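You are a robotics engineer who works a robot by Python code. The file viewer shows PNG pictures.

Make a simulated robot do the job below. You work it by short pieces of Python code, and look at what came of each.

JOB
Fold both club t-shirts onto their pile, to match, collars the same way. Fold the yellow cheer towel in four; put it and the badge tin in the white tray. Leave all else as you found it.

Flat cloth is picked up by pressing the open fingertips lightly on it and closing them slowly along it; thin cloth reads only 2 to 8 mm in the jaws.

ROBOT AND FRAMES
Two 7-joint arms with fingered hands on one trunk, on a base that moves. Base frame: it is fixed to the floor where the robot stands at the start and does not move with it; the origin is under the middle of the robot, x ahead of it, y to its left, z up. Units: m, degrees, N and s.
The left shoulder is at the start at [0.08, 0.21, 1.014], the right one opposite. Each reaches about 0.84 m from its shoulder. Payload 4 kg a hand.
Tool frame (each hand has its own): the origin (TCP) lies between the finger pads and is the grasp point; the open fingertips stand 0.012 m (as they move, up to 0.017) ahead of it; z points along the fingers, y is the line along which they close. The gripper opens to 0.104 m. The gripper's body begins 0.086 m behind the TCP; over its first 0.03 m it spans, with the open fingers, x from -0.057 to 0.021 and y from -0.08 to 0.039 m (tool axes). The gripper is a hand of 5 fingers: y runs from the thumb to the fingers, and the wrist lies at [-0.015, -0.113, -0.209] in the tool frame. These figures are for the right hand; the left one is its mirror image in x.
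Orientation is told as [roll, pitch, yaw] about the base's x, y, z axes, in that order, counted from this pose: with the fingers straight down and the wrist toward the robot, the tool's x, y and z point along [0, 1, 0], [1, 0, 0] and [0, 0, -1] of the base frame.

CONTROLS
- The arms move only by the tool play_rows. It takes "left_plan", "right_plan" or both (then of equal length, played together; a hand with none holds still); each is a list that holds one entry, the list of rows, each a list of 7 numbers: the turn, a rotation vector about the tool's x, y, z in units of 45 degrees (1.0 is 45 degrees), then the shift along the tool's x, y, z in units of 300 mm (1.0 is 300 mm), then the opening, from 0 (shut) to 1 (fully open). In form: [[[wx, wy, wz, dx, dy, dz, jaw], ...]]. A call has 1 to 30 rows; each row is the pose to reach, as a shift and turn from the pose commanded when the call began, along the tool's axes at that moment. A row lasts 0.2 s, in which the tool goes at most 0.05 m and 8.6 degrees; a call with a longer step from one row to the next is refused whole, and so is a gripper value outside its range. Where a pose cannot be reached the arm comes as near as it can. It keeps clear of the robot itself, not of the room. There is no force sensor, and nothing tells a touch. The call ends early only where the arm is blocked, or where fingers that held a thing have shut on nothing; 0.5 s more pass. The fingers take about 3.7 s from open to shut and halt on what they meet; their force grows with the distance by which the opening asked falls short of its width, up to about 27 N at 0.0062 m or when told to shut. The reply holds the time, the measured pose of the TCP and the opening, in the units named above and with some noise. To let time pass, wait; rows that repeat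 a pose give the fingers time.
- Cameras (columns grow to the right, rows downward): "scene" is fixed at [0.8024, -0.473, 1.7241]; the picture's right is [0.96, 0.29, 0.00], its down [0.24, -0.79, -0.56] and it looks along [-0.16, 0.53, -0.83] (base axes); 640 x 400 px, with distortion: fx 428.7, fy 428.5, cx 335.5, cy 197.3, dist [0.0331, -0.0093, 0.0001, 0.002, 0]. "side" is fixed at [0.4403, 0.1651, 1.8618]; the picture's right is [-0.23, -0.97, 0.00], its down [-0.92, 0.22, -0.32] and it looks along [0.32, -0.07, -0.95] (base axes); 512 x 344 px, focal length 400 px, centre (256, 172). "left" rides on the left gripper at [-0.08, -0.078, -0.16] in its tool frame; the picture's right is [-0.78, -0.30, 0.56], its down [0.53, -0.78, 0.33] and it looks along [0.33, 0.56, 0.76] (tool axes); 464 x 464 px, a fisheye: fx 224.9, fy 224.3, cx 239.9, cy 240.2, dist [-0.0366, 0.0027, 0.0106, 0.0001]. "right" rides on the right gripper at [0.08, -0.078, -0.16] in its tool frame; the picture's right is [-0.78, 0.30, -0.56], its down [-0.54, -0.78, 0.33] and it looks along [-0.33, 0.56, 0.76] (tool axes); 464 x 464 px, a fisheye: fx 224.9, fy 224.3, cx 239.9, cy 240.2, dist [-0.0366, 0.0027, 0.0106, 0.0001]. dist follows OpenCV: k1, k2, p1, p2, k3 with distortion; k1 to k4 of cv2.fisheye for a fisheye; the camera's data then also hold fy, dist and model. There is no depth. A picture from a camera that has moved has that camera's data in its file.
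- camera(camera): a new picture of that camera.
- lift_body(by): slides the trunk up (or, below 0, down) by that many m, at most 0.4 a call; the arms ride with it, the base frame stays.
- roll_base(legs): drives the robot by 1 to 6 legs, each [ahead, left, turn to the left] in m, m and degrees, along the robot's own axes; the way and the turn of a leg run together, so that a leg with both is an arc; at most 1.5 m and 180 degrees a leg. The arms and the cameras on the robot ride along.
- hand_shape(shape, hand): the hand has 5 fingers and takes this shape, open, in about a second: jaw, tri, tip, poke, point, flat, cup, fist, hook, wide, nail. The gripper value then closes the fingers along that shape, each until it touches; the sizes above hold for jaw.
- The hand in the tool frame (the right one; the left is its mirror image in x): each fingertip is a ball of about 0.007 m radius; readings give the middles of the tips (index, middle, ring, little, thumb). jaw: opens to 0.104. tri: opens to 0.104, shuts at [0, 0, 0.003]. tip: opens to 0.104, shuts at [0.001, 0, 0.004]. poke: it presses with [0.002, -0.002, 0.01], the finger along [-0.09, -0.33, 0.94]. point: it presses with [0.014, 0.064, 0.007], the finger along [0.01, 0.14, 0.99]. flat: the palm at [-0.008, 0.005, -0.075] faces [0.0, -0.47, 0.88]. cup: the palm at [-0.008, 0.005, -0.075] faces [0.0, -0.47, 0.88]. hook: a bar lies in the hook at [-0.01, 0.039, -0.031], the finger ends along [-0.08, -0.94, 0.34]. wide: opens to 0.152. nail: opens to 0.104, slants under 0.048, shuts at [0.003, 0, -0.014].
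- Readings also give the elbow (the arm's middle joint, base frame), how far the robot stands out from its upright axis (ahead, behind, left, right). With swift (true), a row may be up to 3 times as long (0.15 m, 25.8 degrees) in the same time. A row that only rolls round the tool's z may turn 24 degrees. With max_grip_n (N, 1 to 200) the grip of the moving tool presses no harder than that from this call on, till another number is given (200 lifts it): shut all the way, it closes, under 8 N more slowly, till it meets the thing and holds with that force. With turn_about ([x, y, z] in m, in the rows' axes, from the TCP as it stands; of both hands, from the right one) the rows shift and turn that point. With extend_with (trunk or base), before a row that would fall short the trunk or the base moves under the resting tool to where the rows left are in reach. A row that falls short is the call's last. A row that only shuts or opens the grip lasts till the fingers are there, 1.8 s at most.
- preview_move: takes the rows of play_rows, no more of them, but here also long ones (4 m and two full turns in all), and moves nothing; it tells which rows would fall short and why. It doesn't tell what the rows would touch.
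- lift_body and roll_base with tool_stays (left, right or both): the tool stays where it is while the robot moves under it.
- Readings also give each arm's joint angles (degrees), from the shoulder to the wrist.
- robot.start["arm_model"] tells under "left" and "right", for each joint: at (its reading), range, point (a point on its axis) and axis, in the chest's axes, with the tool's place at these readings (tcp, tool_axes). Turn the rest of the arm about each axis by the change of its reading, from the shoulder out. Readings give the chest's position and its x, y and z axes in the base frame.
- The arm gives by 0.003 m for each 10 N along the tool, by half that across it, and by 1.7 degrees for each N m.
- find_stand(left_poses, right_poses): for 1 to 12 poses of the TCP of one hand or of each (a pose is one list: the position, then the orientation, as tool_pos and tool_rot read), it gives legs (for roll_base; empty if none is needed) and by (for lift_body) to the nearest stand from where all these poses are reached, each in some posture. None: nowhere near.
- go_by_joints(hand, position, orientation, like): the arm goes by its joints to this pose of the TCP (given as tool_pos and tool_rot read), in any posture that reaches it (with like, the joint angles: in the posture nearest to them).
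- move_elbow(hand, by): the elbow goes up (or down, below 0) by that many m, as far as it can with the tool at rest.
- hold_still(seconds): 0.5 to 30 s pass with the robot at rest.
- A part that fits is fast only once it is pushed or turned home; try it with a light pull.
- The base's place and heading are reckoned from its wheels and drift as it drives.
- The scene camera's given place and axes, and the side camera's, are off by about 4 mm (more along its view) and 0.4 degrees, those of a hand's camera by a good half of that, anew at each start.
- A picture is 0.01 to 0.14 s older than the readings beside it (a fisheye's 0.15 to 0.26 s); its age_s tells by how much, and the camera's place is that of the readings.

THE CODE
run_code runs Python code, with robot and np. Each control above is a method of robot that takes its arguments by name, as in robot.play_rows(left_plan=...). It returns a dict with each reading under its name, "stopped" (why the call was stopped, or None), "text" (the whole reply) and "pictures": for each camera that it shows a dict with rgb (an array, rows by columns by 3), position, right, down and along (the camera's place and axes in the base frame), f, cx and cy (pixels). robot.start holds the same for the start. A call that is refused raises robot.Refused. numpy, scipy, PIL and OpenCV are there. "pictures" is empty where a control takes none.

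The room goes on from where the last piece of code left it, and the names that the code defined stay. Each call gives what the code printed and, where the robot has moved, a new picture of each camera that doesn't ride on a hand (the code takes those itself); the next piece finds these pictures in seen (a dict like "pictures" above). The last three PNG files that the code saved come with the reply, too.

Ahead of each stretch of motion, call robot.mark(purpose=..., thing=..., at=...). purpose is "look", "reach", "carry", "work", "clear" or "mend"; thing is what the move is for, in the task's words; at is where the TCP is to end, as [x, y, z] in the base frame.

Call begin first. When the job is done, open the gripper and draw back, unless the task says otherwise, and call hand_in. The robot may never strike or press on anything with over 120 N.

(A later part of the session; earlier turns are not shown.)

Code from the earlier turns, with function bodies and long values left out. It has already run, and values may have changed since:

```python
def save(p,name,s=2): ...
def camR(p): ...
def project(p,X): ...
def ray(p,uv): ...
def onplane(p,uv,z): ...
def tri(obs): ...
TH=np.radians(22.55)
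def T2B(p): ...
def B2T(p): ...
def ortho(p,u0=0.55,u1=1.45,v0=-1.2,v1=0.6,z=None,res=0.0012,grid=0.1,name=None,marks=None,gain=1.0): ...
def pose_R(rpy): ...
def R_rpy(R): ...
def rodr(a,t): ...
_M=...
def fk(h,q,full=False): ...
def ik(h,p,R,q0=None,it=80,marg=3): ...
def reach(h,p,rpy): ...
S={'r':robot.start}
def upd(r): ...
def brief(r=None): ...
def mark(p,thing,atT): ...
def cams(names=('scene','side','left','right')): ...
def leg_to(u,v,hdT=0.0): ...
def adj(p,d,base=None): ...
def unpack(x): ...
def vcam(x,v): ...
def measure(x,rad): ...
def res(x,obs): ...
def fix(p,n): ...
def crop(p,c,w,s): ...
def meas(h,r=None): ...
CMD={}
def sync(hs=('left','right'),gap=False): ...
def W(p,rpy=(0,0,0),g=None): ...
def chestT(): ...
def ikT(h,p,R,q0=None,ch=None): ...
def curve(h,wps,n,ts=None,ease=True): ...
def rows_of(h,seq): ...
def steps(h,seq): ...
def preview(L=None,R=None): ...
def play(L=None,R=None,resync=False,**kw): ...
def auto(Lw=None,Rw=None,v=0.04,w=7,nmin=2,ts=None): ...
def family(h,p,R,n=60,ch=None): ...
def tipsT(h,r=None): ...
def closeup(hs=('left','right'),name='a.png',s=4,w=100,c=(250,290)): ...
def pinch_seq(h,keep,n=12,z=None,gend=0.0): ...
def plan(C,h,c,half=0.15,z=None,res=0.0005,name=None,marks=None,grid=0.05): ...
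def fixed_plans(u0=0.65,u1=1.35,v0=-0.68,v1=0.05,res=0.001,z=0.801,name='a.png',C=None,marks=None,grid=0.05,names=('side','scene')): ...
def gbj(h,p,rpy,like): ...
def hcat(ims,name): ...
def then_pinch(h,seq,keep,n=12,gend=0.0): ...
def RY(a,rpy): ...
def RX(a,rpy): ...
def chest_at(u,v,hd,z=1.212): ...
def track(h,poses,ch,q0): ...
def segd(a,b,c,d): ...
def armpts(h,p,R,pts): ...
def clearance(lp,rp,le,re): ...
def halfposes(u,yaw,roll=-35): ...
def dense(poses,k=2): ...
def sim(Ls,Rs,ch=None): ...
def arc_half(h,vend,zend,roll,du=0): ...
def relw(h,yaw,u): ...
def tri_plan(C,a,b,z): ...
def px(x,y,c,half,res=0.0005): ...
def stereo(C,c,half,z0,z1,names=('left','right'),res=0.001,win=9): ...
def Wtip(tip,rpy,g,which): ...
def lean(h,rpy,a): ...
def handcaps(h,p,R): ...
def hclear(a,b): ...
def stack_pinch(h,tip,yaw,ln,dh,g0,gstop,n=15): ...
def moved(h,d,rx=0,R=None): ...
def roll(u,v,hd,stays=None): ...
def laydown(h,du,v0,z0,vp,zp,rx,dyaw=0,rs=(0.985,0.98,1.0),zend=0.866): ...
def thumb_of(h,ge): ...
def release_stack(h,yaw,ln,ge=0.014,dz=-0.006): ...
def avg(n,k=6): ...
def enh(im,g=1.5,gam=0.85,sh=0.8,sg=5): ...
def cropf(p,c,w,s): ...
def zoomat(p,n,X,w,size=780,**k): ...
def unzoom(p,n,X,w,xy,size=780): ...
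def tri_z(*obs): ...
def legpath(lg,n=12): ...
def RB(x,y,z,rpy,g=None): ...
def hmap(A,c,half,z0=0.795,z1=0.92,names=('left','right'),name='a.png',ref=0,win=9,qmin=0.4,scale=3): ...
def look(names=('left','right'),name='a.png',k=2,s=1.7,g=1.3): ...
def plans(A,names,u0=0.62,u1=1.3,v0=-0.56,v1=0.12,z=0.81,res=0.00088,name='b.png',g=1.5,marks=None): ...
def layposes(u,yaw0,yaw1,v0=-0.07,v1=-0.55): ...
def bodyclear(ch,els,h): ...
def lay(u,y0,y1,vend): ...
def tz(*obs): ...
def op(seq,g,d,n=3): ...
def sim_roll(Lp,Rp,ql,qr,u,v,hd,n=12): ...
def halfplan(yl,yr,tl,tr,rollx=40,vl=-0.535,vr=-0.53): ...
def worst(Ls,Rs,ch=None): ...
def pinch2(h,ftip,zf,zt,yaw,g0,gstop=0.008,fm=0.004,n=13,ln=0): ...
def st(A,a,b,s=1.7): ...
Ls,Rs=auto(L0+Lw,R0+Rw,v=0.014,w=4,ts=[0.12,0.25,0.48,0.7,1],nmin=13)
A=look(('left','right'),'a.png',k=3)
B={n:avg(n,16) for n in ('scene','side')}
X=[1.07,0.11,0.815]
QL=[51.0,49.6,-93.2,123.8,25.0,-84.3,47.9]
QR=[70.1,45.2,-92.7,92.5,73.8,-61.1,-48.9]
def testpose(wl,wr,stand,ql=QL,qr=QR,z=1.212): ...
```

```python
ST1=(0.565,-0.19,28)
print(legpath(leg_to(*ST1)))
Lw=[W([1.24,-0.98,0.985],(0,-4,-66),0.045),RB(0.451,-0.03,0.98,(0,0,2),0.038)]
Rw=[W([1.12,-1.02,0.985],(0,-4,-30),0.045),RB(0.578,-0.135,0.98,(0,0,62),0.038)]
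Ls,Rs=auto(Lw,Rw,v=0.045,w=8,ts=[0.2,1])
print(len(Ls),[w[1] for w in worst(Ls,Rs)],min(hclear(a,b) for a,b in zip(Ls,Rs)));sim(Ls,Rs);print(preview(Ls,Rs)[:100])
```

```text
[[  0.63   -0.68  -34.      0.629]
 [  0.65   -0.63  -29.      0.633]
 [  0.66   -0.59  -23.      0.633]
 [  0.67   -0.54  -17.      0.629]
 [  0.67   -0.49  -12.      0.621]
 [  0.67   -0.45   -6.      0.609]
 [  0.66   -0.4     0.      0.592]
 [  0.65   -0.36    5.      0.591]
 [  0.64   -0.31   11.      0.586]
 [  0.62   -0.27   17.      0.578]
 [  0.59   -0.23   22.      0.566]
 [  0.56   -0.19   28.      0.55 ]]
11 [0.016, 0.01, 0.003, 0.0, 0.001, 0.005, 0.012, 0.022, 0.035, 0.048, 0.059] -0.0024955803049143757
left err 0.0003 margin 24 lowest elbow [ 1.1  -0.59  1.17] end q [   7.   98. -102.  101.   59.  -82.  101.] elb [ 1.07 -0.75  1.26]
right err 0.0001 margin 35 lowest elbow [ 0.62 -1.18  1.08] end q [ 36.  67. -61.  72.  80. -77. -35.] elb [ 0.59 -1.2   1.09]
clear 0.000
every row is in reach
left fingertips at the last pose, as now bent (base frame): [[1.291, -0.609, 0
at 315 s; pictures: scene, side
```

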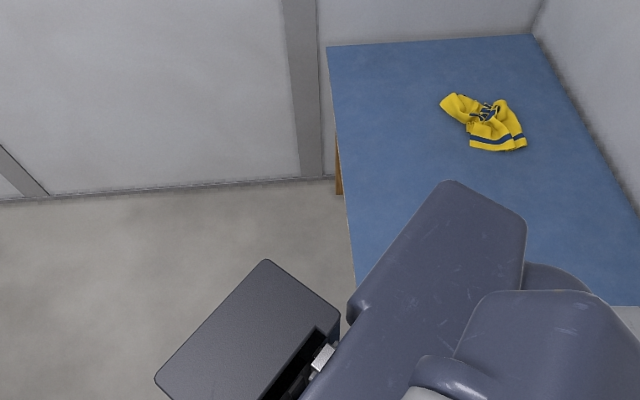

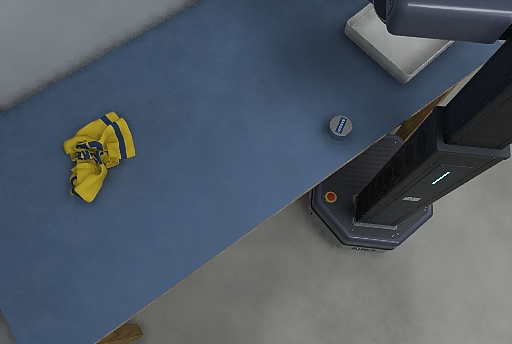

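```python
def legs_via(pts):
    b0=list(S['r']['robot x, y, heading']);out=[];paths=[]
    for u,v,hd in pts:
        lg=leg_to(u,v,hd);out.append(lg);paths.append(legpath(lg,8));g=T2B([u,v,0])
        S['r']['robot x, y, heading']=[g[0],g[1],np.degrees(TH)+hd]
    S['r']['robot x, y, heading']=b0;return out,np.vstack(paths)
def rollv(pts,stays=None):
    lg,_=legs_via(pts);kw={'tool_stays':stays} if stays else {}
    r=upd(robot.roll_base(legs=lg,**kw));sync();return r
lg,pp=legs_via([(0.575,-0.45,-8),ST1]);print(pp)
Lw=[W([1.255,-0.965,0.985],(0,-4,-68),0.045),RB(0.451,-0.02,0.98,(0,0,0),0.038)]
Rw=[W([1.085,-1.05,0.985],(0,-4,-20),0.045),RB(0.578,-0.14,0.98,(0,0,62),0.038)]
Ls,Rs=auto(Lw,Rw,v=0.045,w=8,ts=[0.25,1])
print(len(Ls),[w[1] for w in worst(Ls,Rs)],min(hclear(a,b) for a,b in zip(Ls,Rs)));print(preview(Ls,Rs)[:30])
```

```text
[[  0.61   -0.69  -36.      0.615]
 [  0.62   -0.65  -32.      0.609]
 [  0.61   -0.62  -28.      0.599]
 [  0.61   -0.58  -24.      0.588]
 [  0.61   -0.55  -20.      0.574]
 [  0.6    -0.51  -16.      0.558]
 [  0.59   -0.48  -12.      0.54 ]
 [  0.57   -0.45   -8.      0.52 ]
 [  0.58   -0.42   -3.      0.519]
 [  0.59   -0.39    1.      0.52 ]
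 [  0.59   -0.35    6.      0.53 ]
 [  0.59   -0.32   10.      0.539]
 [  0.59   -0.29   15.      0.545]
 [  0.58   -0.25   19.      0.549]
 [  0.58   -0.22   24.      0.551]
 [  0.56   -0.19   28.      0.55 ]]
13 [0.022, 0.035, 0.056, 0.075, 0.087, 0.095, 0.098, 0.095, 0.088, 0.079, 0.072, 0.069, 0.071] 0.02013455430620922
every row is in reach
left fin
at 315 s; pictures: scene, side
```

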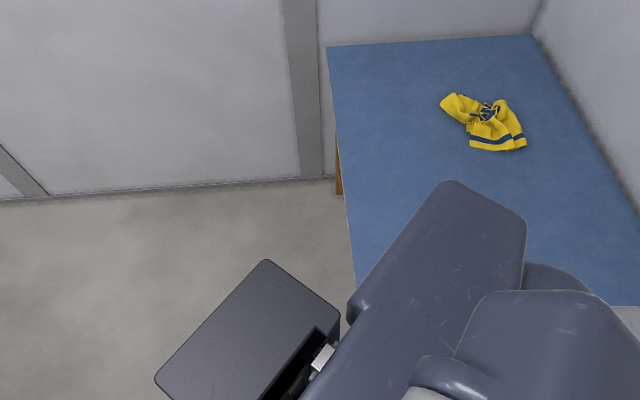

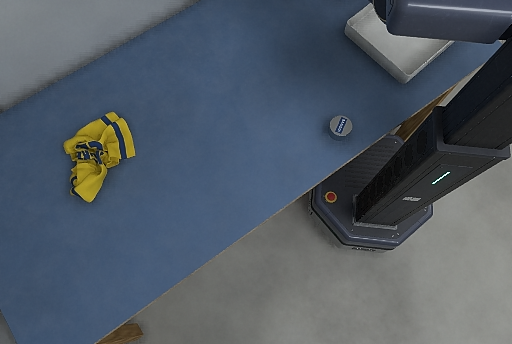

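```python
mark('reach','yellow cheer towel',[1.0,-0.01,0.98])
r=play(Ls,Rs,resync=True);brief()
A=look(('left','right'),'a.png',k=4);A_tray=A
plans(A,('left','right'),0.65,1.40,-1.15,-0.65,z=0.86,res=0.0008,name='b.png',g=1.1)
```

```text
left T [ 0.942  -1.0243  0.9784] rpyT [  0.2  -0.3 -39.8] gap 0.0394 q [10.7, 96.9, -100.8, 104.2, 56.3, -81.9, 99.1] elb [ 1.07 -0.73  1.25]
right T [ 0.9631 -1.1975  0.9798] rpyT [-0.2 -0.3 22.2] gap 0.0386 q [36.7, 67.4, -61.8, 73.1, 80.0, -76.9, -35.4] elb [ 0.58 -1.2   1.09]
base T [ 0.61  -0.719] -39.8 chest z 1.2129 clock 318.9 stopped None
at 319 s; pictures: scene, side, a.png, b.png
```

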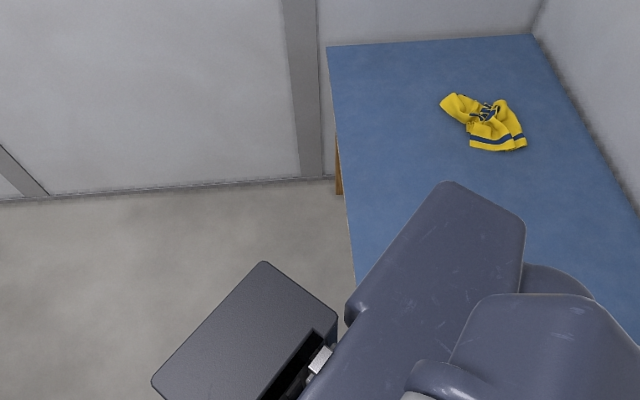

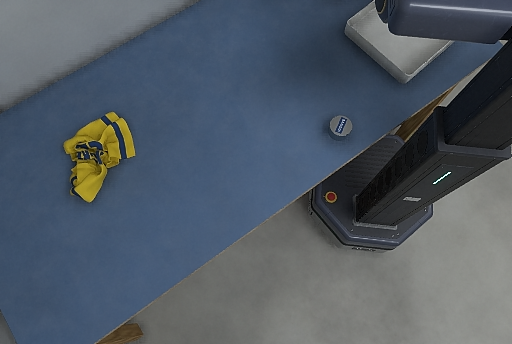

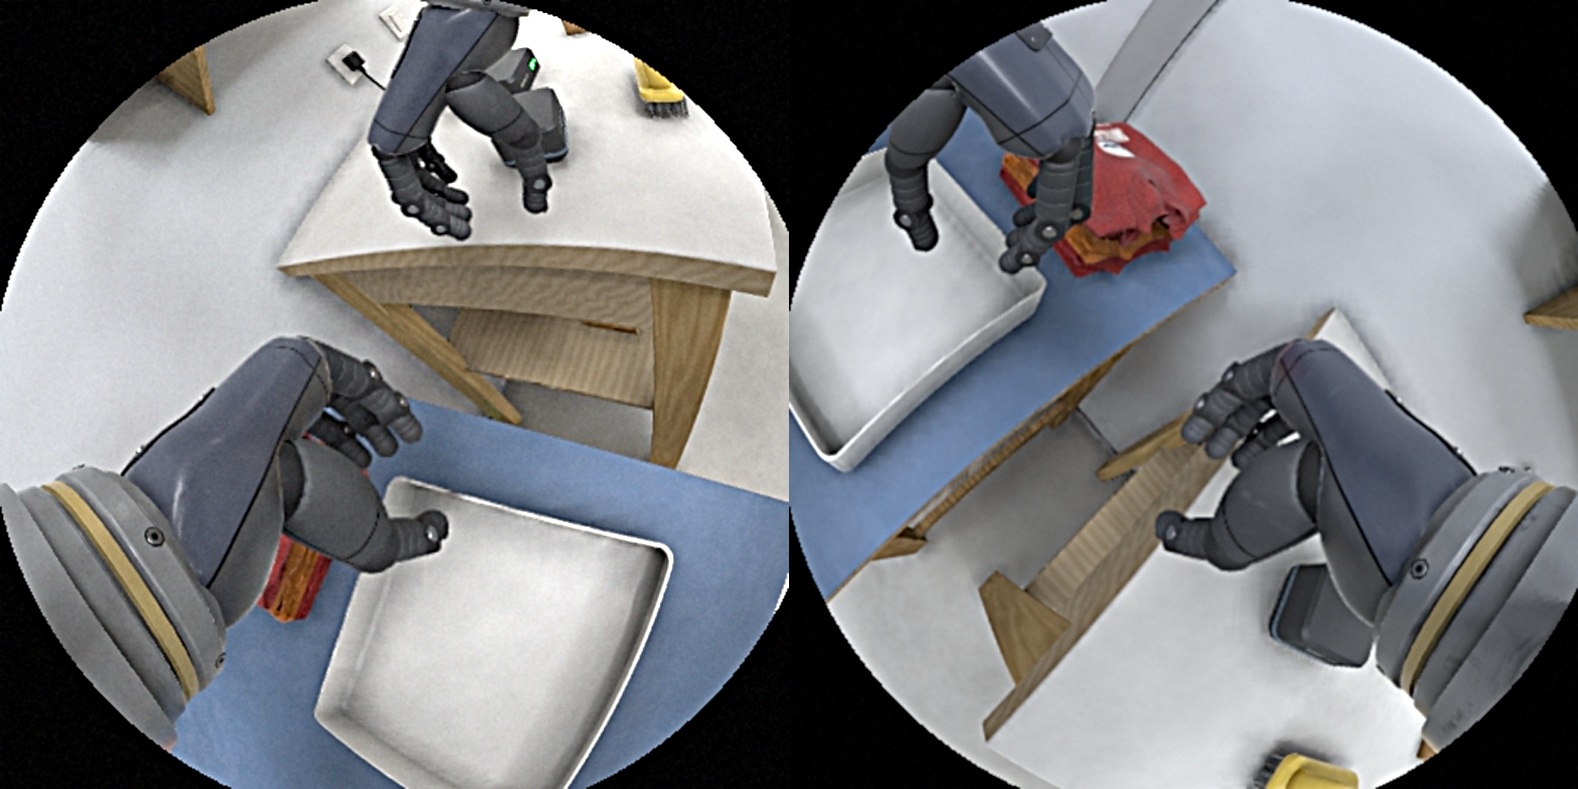

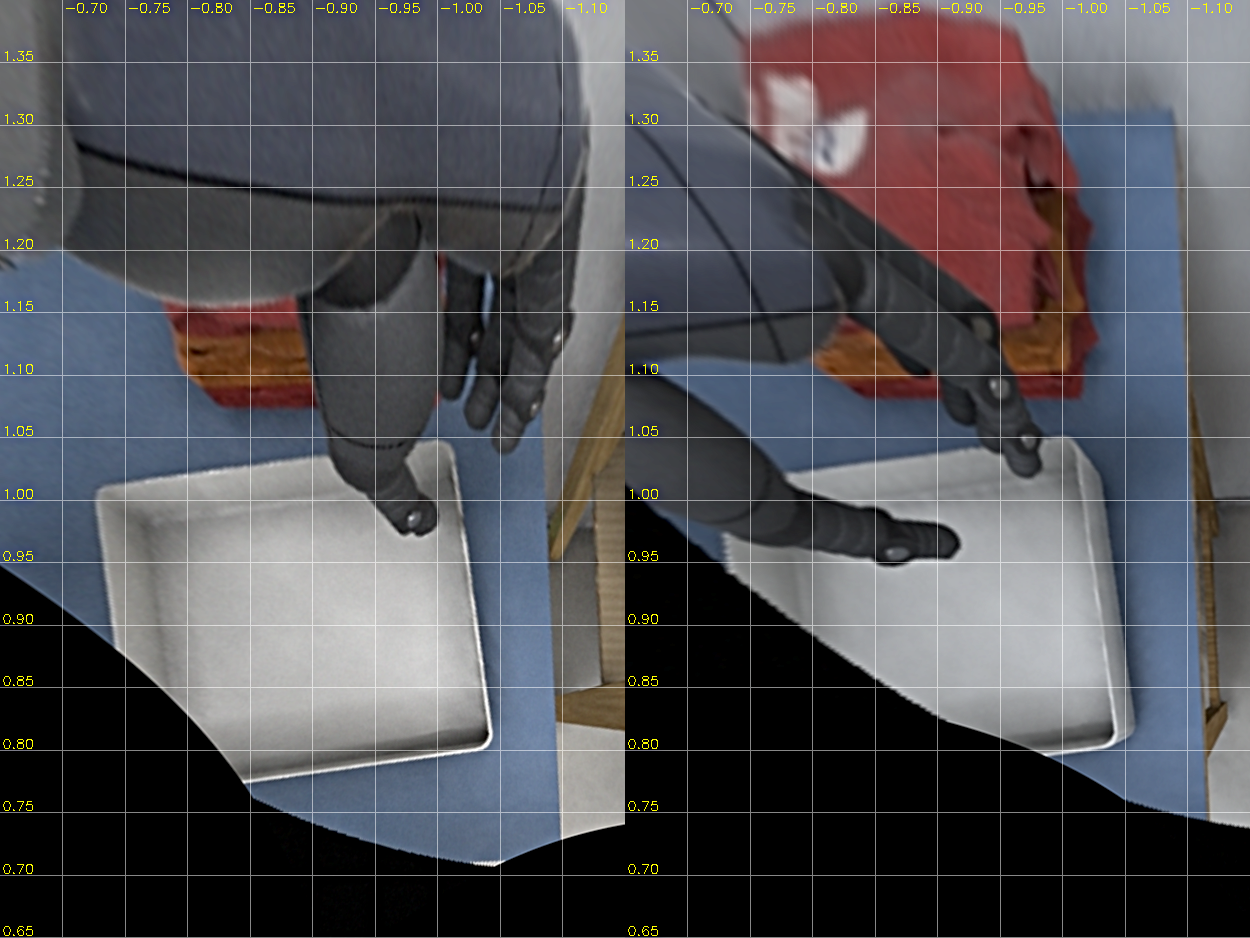

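```python
hcat([zoomat(A['right'],'right',[1.2,-0.93,0.86],70,size=800,g=1.4),zoomat(A['left'],'left',[1.12,-0.83,0.85],50,size=800,g=1.4)],'c.png')
r=rollv([(0.575,-0.45,-8),ST1]);brief()
A=look(('left','right'),'a.png',k=4,g=1.1)
plans(A,('left','right'),0.92,1.24,-0.05,0.27,z=0.81,res=0.0004,name='b.png',g=1.1)
```

```text
left T [0.9694 0.0067 0.9785] rpyT [ 0.3 -0.3 28.1] gap 0.0394 q [10.7, 96.9, -100.8, 104.2, 56.3, -81.8, 99.1] elb [0.75 0.24 1.25]
right T [ 1.138  -0.039   0.9798] rpyT [-0.2 -0.2 90.2] gap 0.0383 q [36.6, 67.5, -61.8, 73.1, 80.0, -77.1, -35.3] elb [ 1.   -0.39  1.09]
base T [ 0.559 -0.188] 28.4 chest z 1.2129 clock 322.7 stopped None
at 323 s; pictures: scene, side, c.png, a.png, b.png
```

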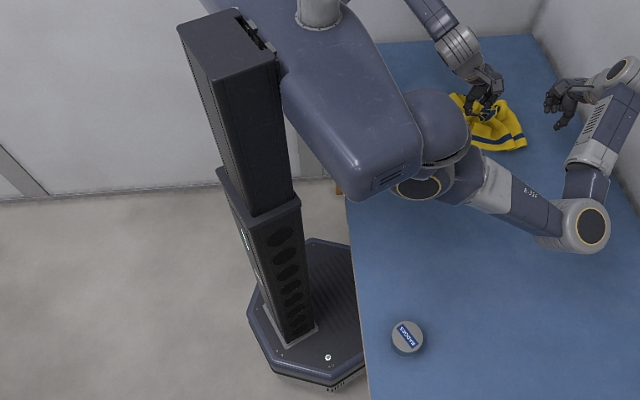

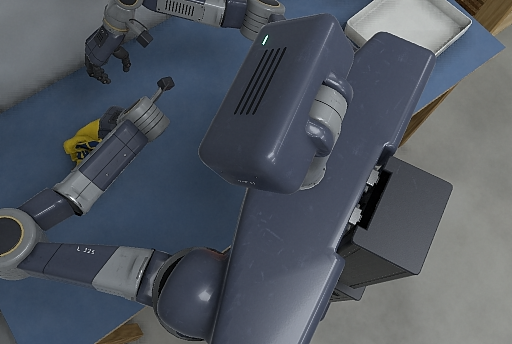

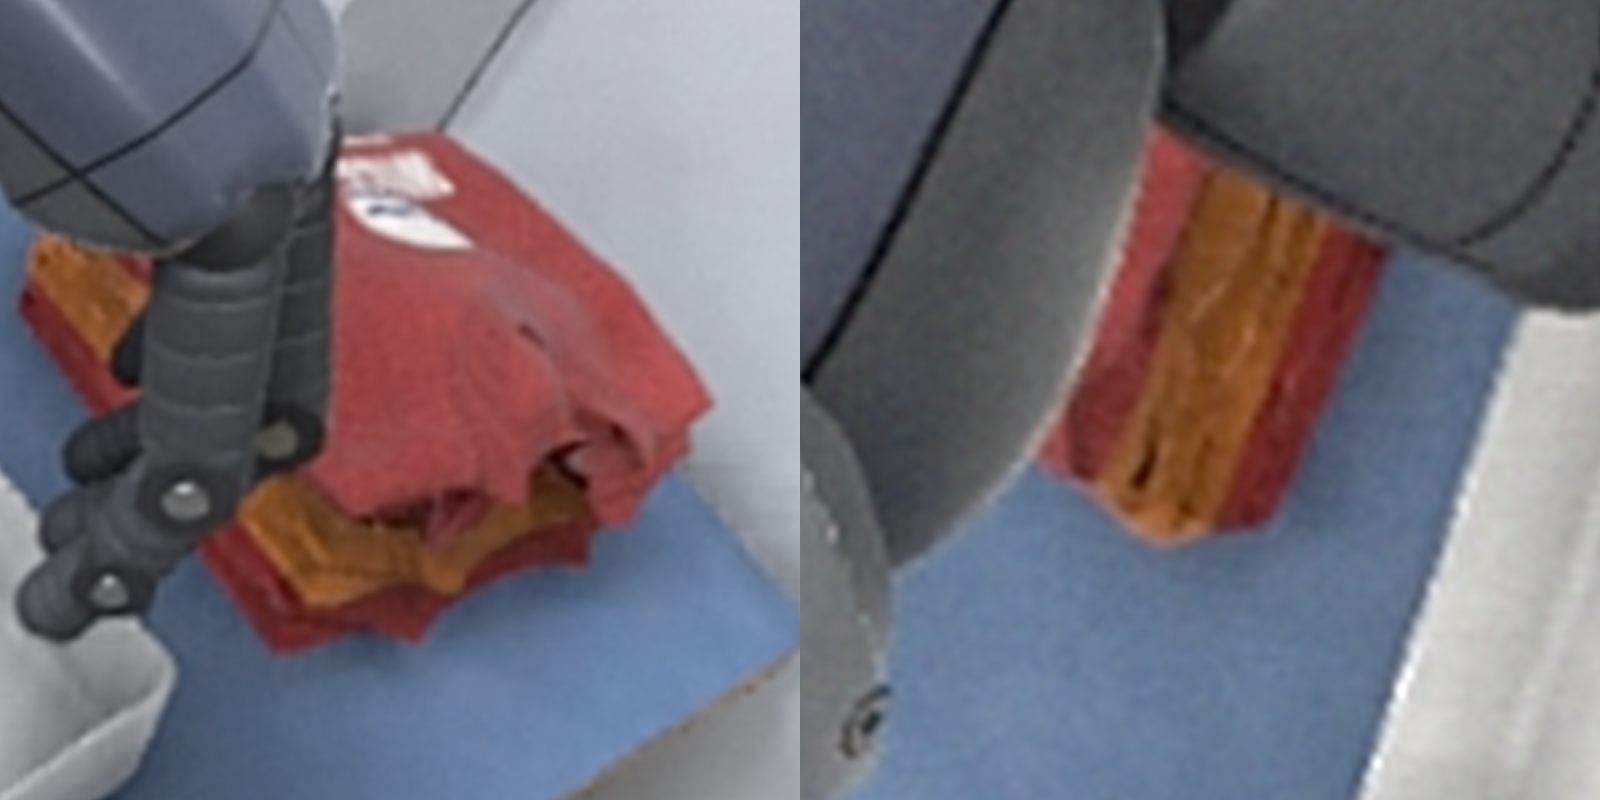

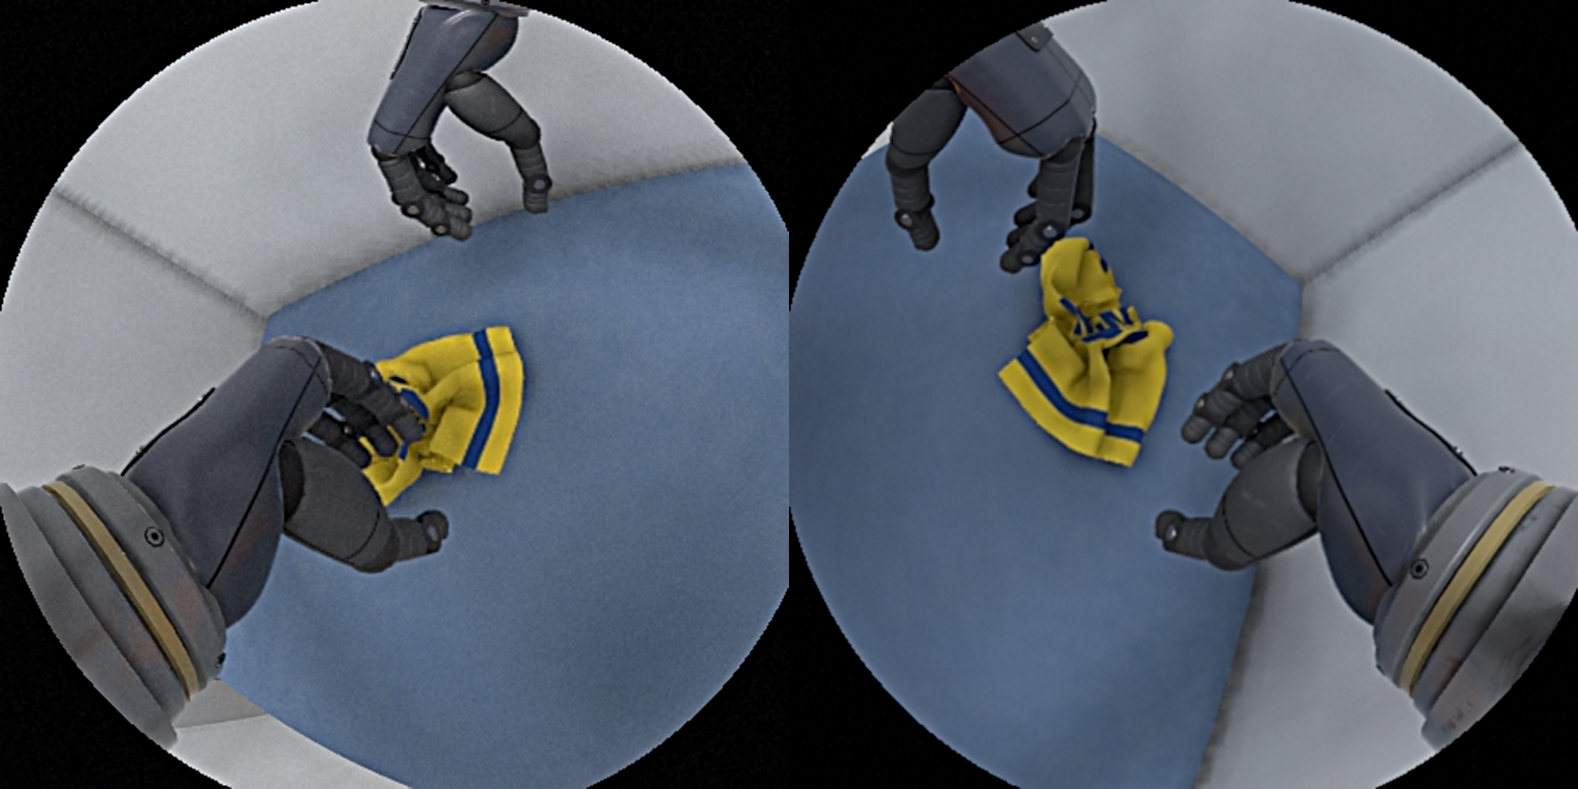

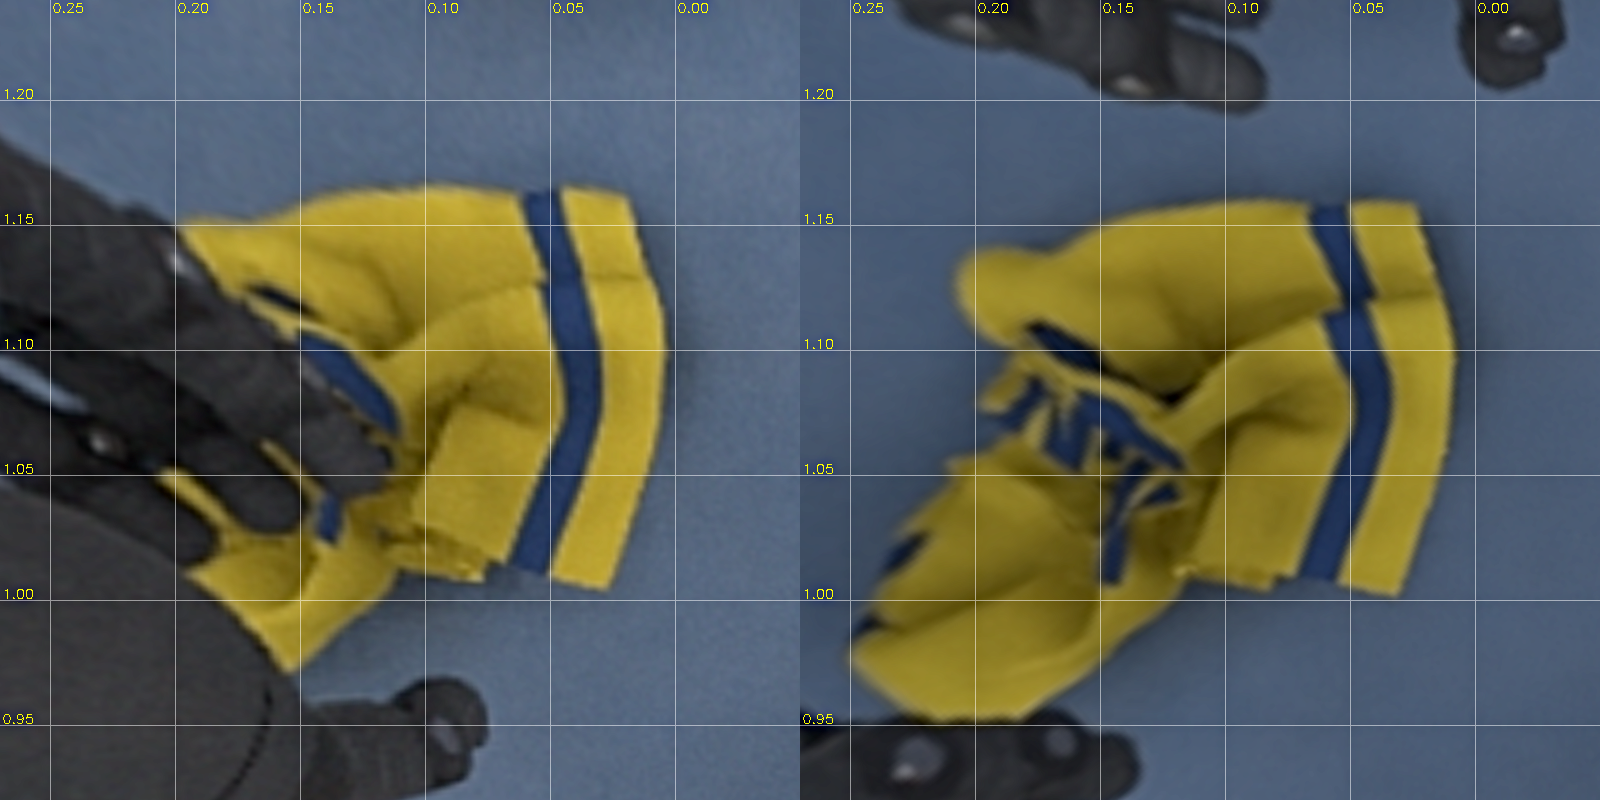

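```python
Lw=[W([0.995,0.022,0.875],(0,-2,30),0.036)];Rw=[W([1.16,0.005,0.875],(0,-2,103),0.036)]
Ls,Rs=auto(Lw,Rw,v=0.03,w=7)
print([w[1] for w in worst(Ls,Rs)],min(hclear(a,b) for a,b in zip(Ls,Rs)))
mark('reach','yellow cheer towel',[1.018,0.04,0.81])
r=play(Ls,Rs,resync=True);brief()
A=look(('left','right'),'a.png',k=5,g=1.1)
X=[1.14,0.04,0.81]
hcat([zoomat(A['left'],'left',X,55,size=780,g=1.2),zoomat(A['right'],'right',X,75,size=780,g=1.3)],'b.png')
plans(A,('left','right'),0.96,1.22,-0.04,0.16,z=0.808,res=0.0003,name='c.png',g=1.2)
```

```text
[0.073, 0.077, 0.081, 0.085, 0.088] 0.07235959575235816
left T [0.9944 0.0238 0.8743] rpyT [-0.2 -1.8 30. ] gap 0.0356 q [8.0, 84.7, -113.0, 94.3, 41.3, -72.9, 105.0] elb [0.76 0.23 1.19]
right T [1.1591 0.007  0.8746] rpyT [  0.2  -2.  102.8] gap 0.0365 q [23.1, 63.1, -60.0, 45.9, 85.3, -71.4, -64.9] elb [ 0.99 -0.33  1.07]
base T [ 0.559 -0.188] 28.4 chest z 1.2125 clock 324.2 stopped None
at 324 s; pictures: scene, side, a.png, b.png, c.png
```

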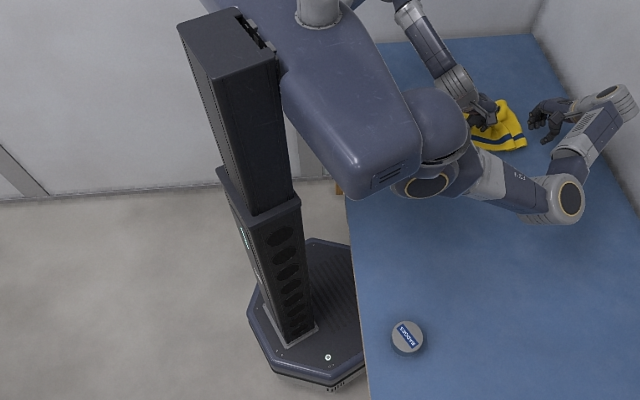

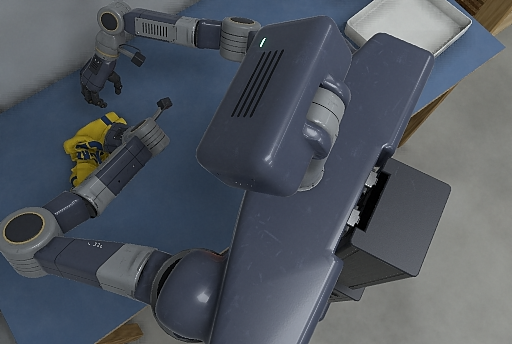

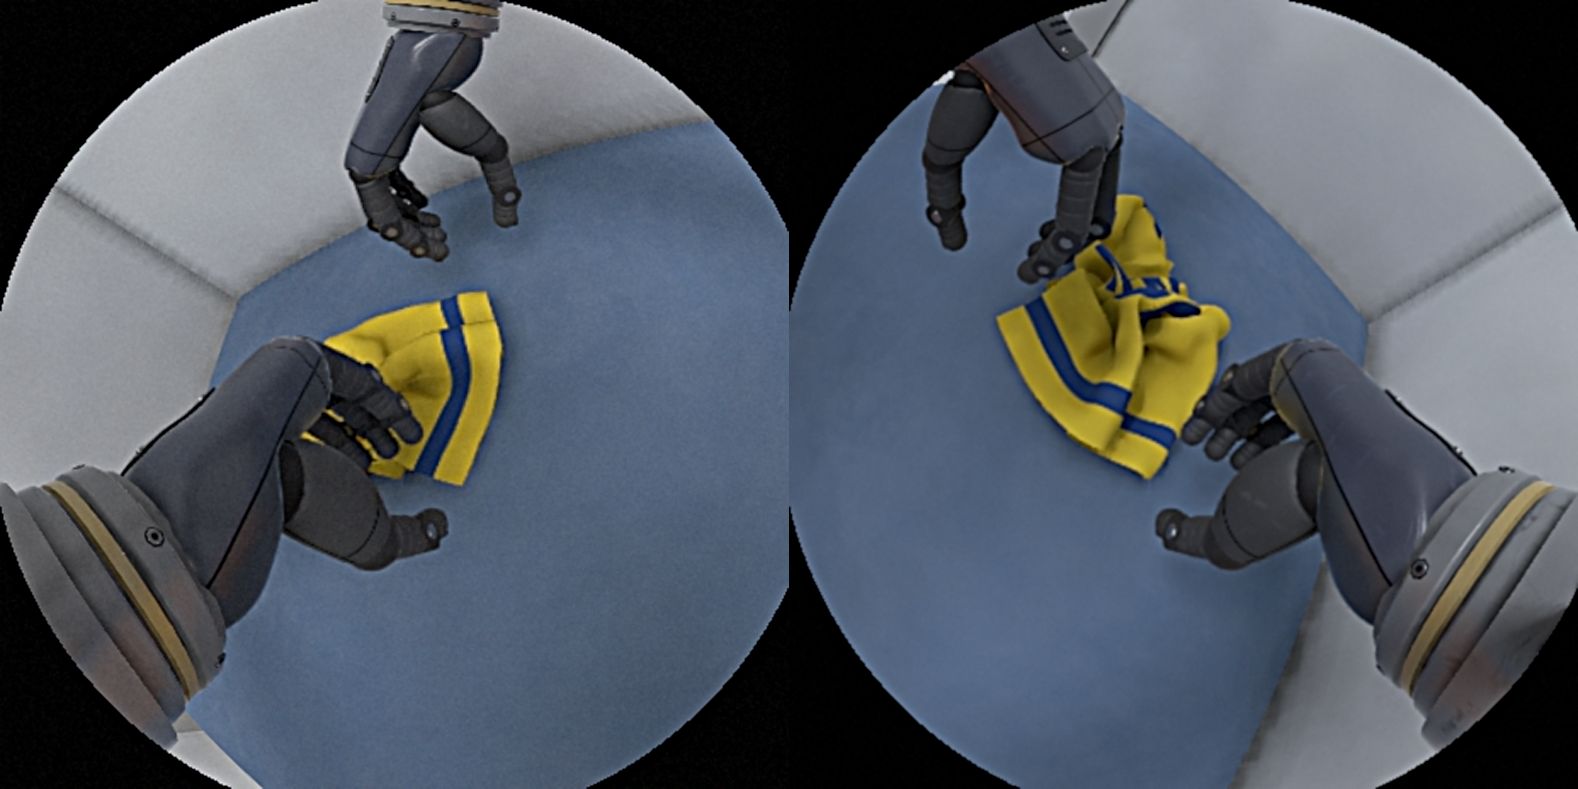

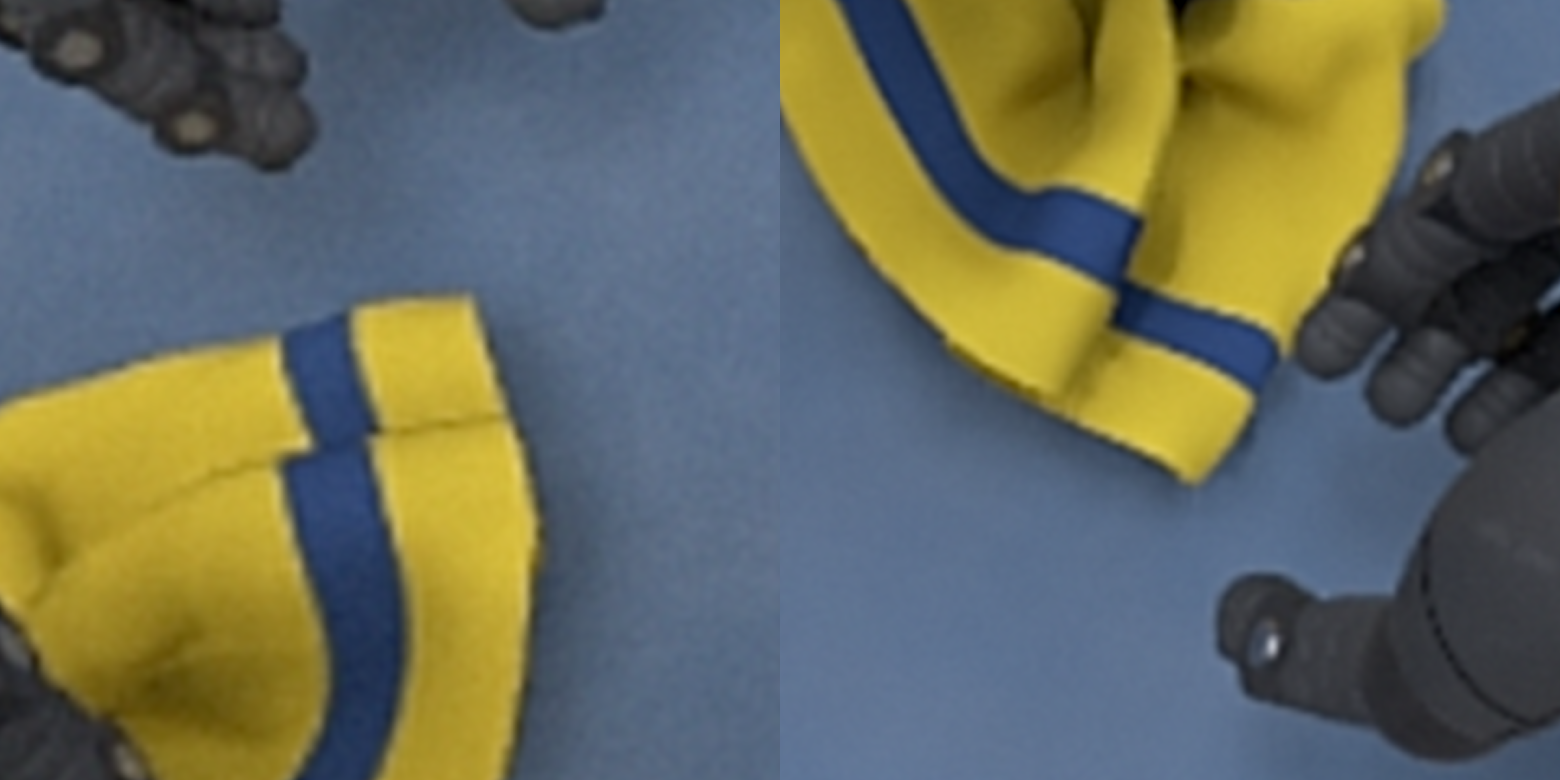

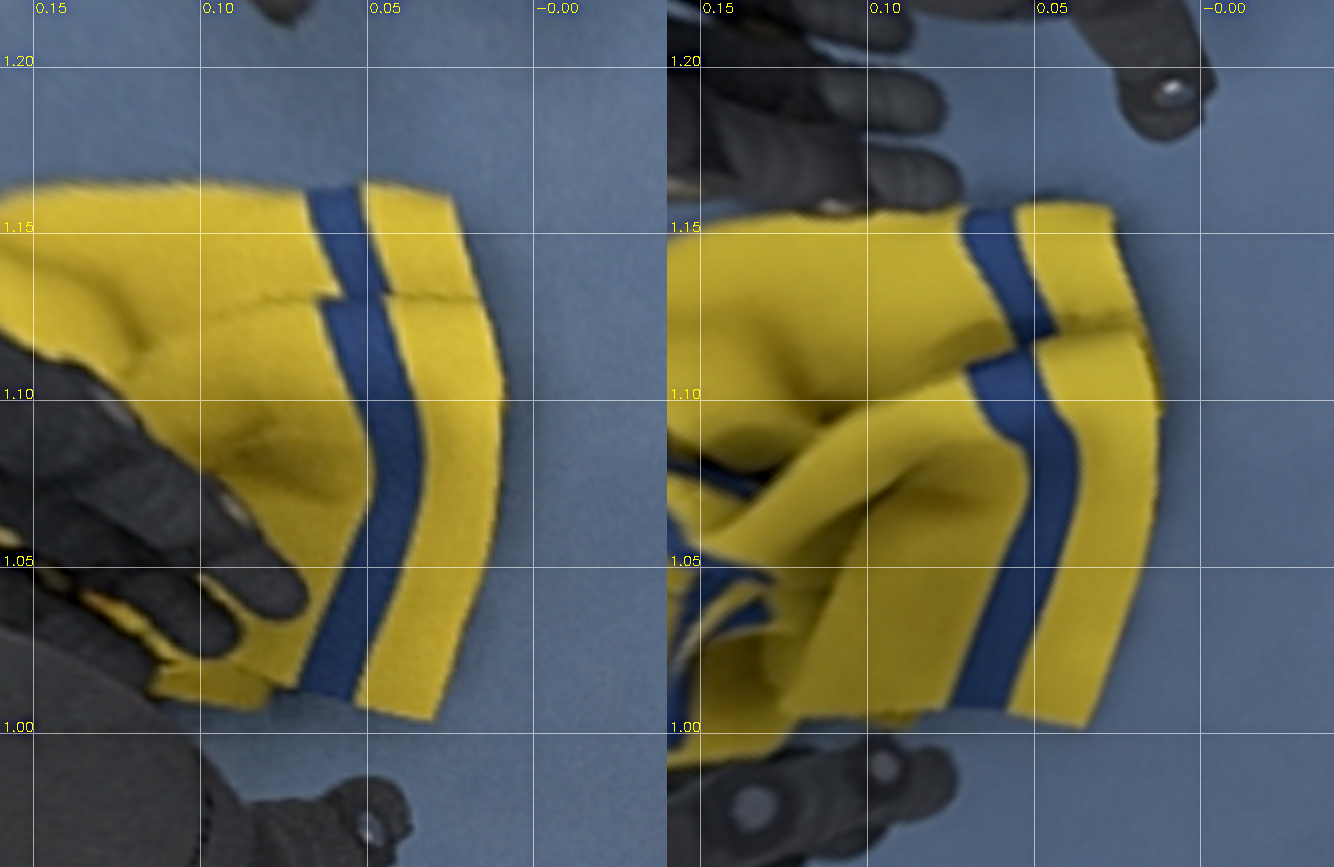

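```python
print(tri_plan(A,(1.0040,0.0300),(1.0018,0.0345),0.808))
yl=30;g0=0.034;y=pose_R((0,0,yl))[:,1];th=np.array([0.9925,0.0255]);ft=th+y[:2]*(g0+0.016);print(ft)
sq=pinch2('left',ft,0.8068,0.8056,yl,g0,gstop=0.005,n=12)
Ls,_=auto([W(sq[0][0]+[0,0,0.022],sq[0][1],g0),sq[0]],None,v=0.018,w=5)
Ls=Ls+sq[1:]
print(len(Ls),preview(Ls,None)[:30],min(hclear(a,CMD['right']) for a in Ls))
mark('reach','yellow cheer towel',Ls[-1][0])
r=play(Ls,None);brief()
A={n:avg(n,4) for n in ('left','right')};pl_=CMD['left'][0];print(pl_,tipsT('left').round(4))
hcat([zoomat(A['left'],'left',pl_,60,size=700,g=1.4),zoomat(A['right'],'right',pl_,45,size=700,g=1.4)],'a.png')
```

```text
(array([1.0036, 0.0303, 0.8115]), array([1.7, 1.7]))
[1.03580127 0.0505    ]
18 every row is in reach
left fin 0.07746015794692868
left T [1.0236 0.0427 0.8122] rpyT [ 0.1 -6.3 29.8] gap 0.0008 q [5.6, 76.7, -118.8, 83.0, 30.1, -66.1, 108.3] elb [0.76 0.21 1.15]
right T [1.1591 0.0068 0.875 ] rpyT [-1.000e-01 -1.900e+00  1.028e+02] gap 0.0365 q [23.0, 63.1, -60.1, 45.9, 85.2, -71.2, -64.9] elb [ 0.99 -0.33  1.07]
base T [ 0.559 -0.188] 28.4 chest z 1.213 clock 328.3 stopped None
[1.02293103 0.04306937 0.80967799] [[1.036  0.0485 0.8082]
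 [1.0217 0.0554 0.8105]
 [1.0122 0.0677 0.8128]
 [1.0062 0.0819 0.8248]
 [1.0235 0.0445 0.8139]]
at 329 s; pictures: scene, side, a.png
```

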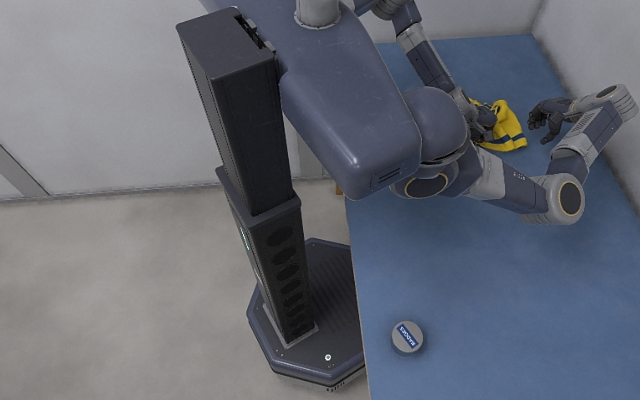

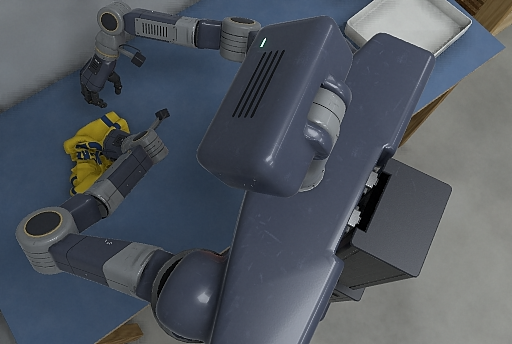

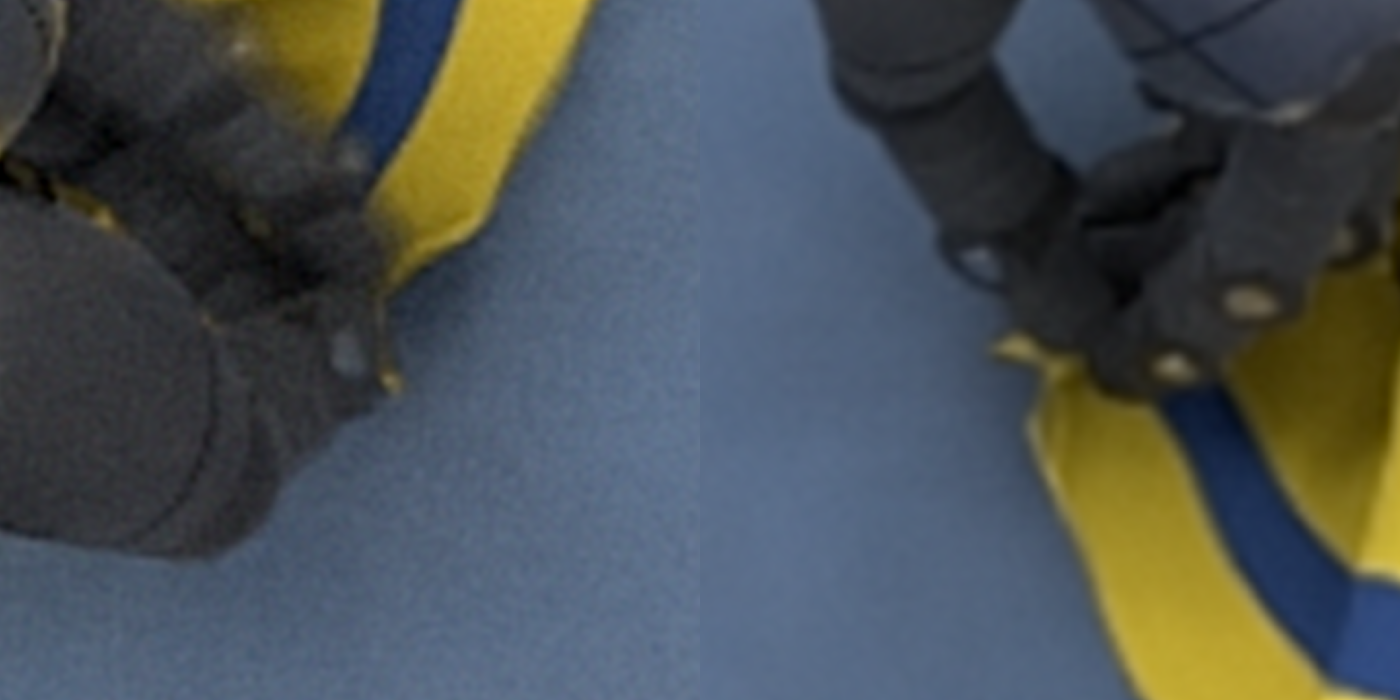

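```python
A={n:avg(n,6) for n in ('left','right','scene')}
hcat([zoomat(A['left'],'left',pl_,40,size=700,g=2.0),zoomat(A['right'],'right',pl_,28,size=700,g=2.0)],'a.png')
rr=robot.camera(camera='left');print(rr['text'][:1500])
```

```text
taken
at 329 s; pictures: a.png
```

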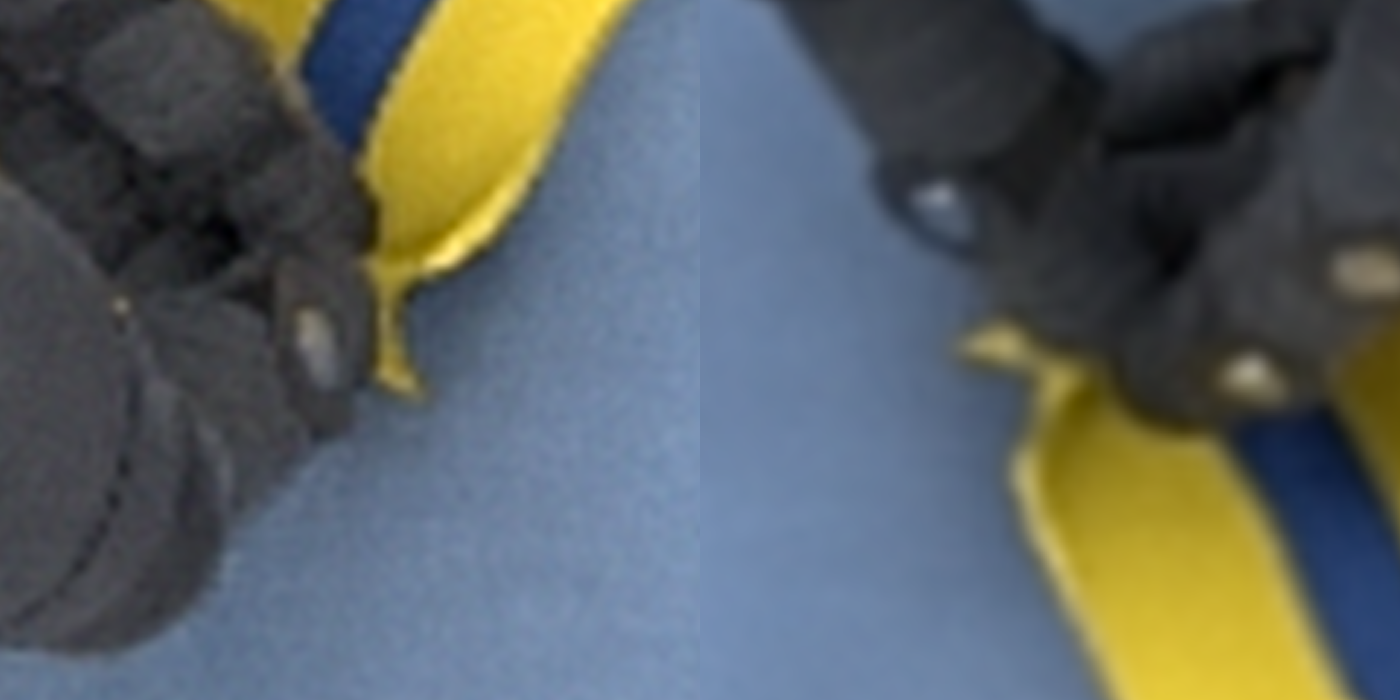

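```python
mark('work','yellow cheer towel',[0.95,0.01,0.93])
Ls,_=auto([moved('left',[-0.004,-0.002,0.03])],None,v=0.015)
r=play(Ls,None);brief();pl_=CMD['left'][0]
A={n:avg(n,4) for n in ('left','right')}
hcat([zoomat(A['left'],'left',pl_,70,size=700,g=1.6),zoomat(A['right'],'right',pl_-[0,0,0.015],45,size=700,g=1.6)],'a.png')
plans(A,('left','right'),0.96,1.22,-0.04,0.16,z=0.808,res=0.0003,name='c.png',g=1.2)
```

```text
left T [1.0187 0.0407 0.8401] rpyT [ 0.2 -6.1 29.8] gap 0.0 q [6.7, 80.3, -117.1, 87.5, 33.1, -68.8, 107.3] elb [0.76 0.22 1.17]
right T [1.1593 0.007  0.8748] rpyT [-1.000e-01 -1.900e+00  1.028e+02] gap 0.0365 q [23.1, 63.1, -60.1, 46.0, 85.1, -71.2, -64.9] elb [ 0.99 -0.33  1.07]
base T [ 0.559 -0.188] 28.4 chest z 1.213 clock 329.6 stopped None
at 330 s; pictures: scene, side, a.png, c.png
```

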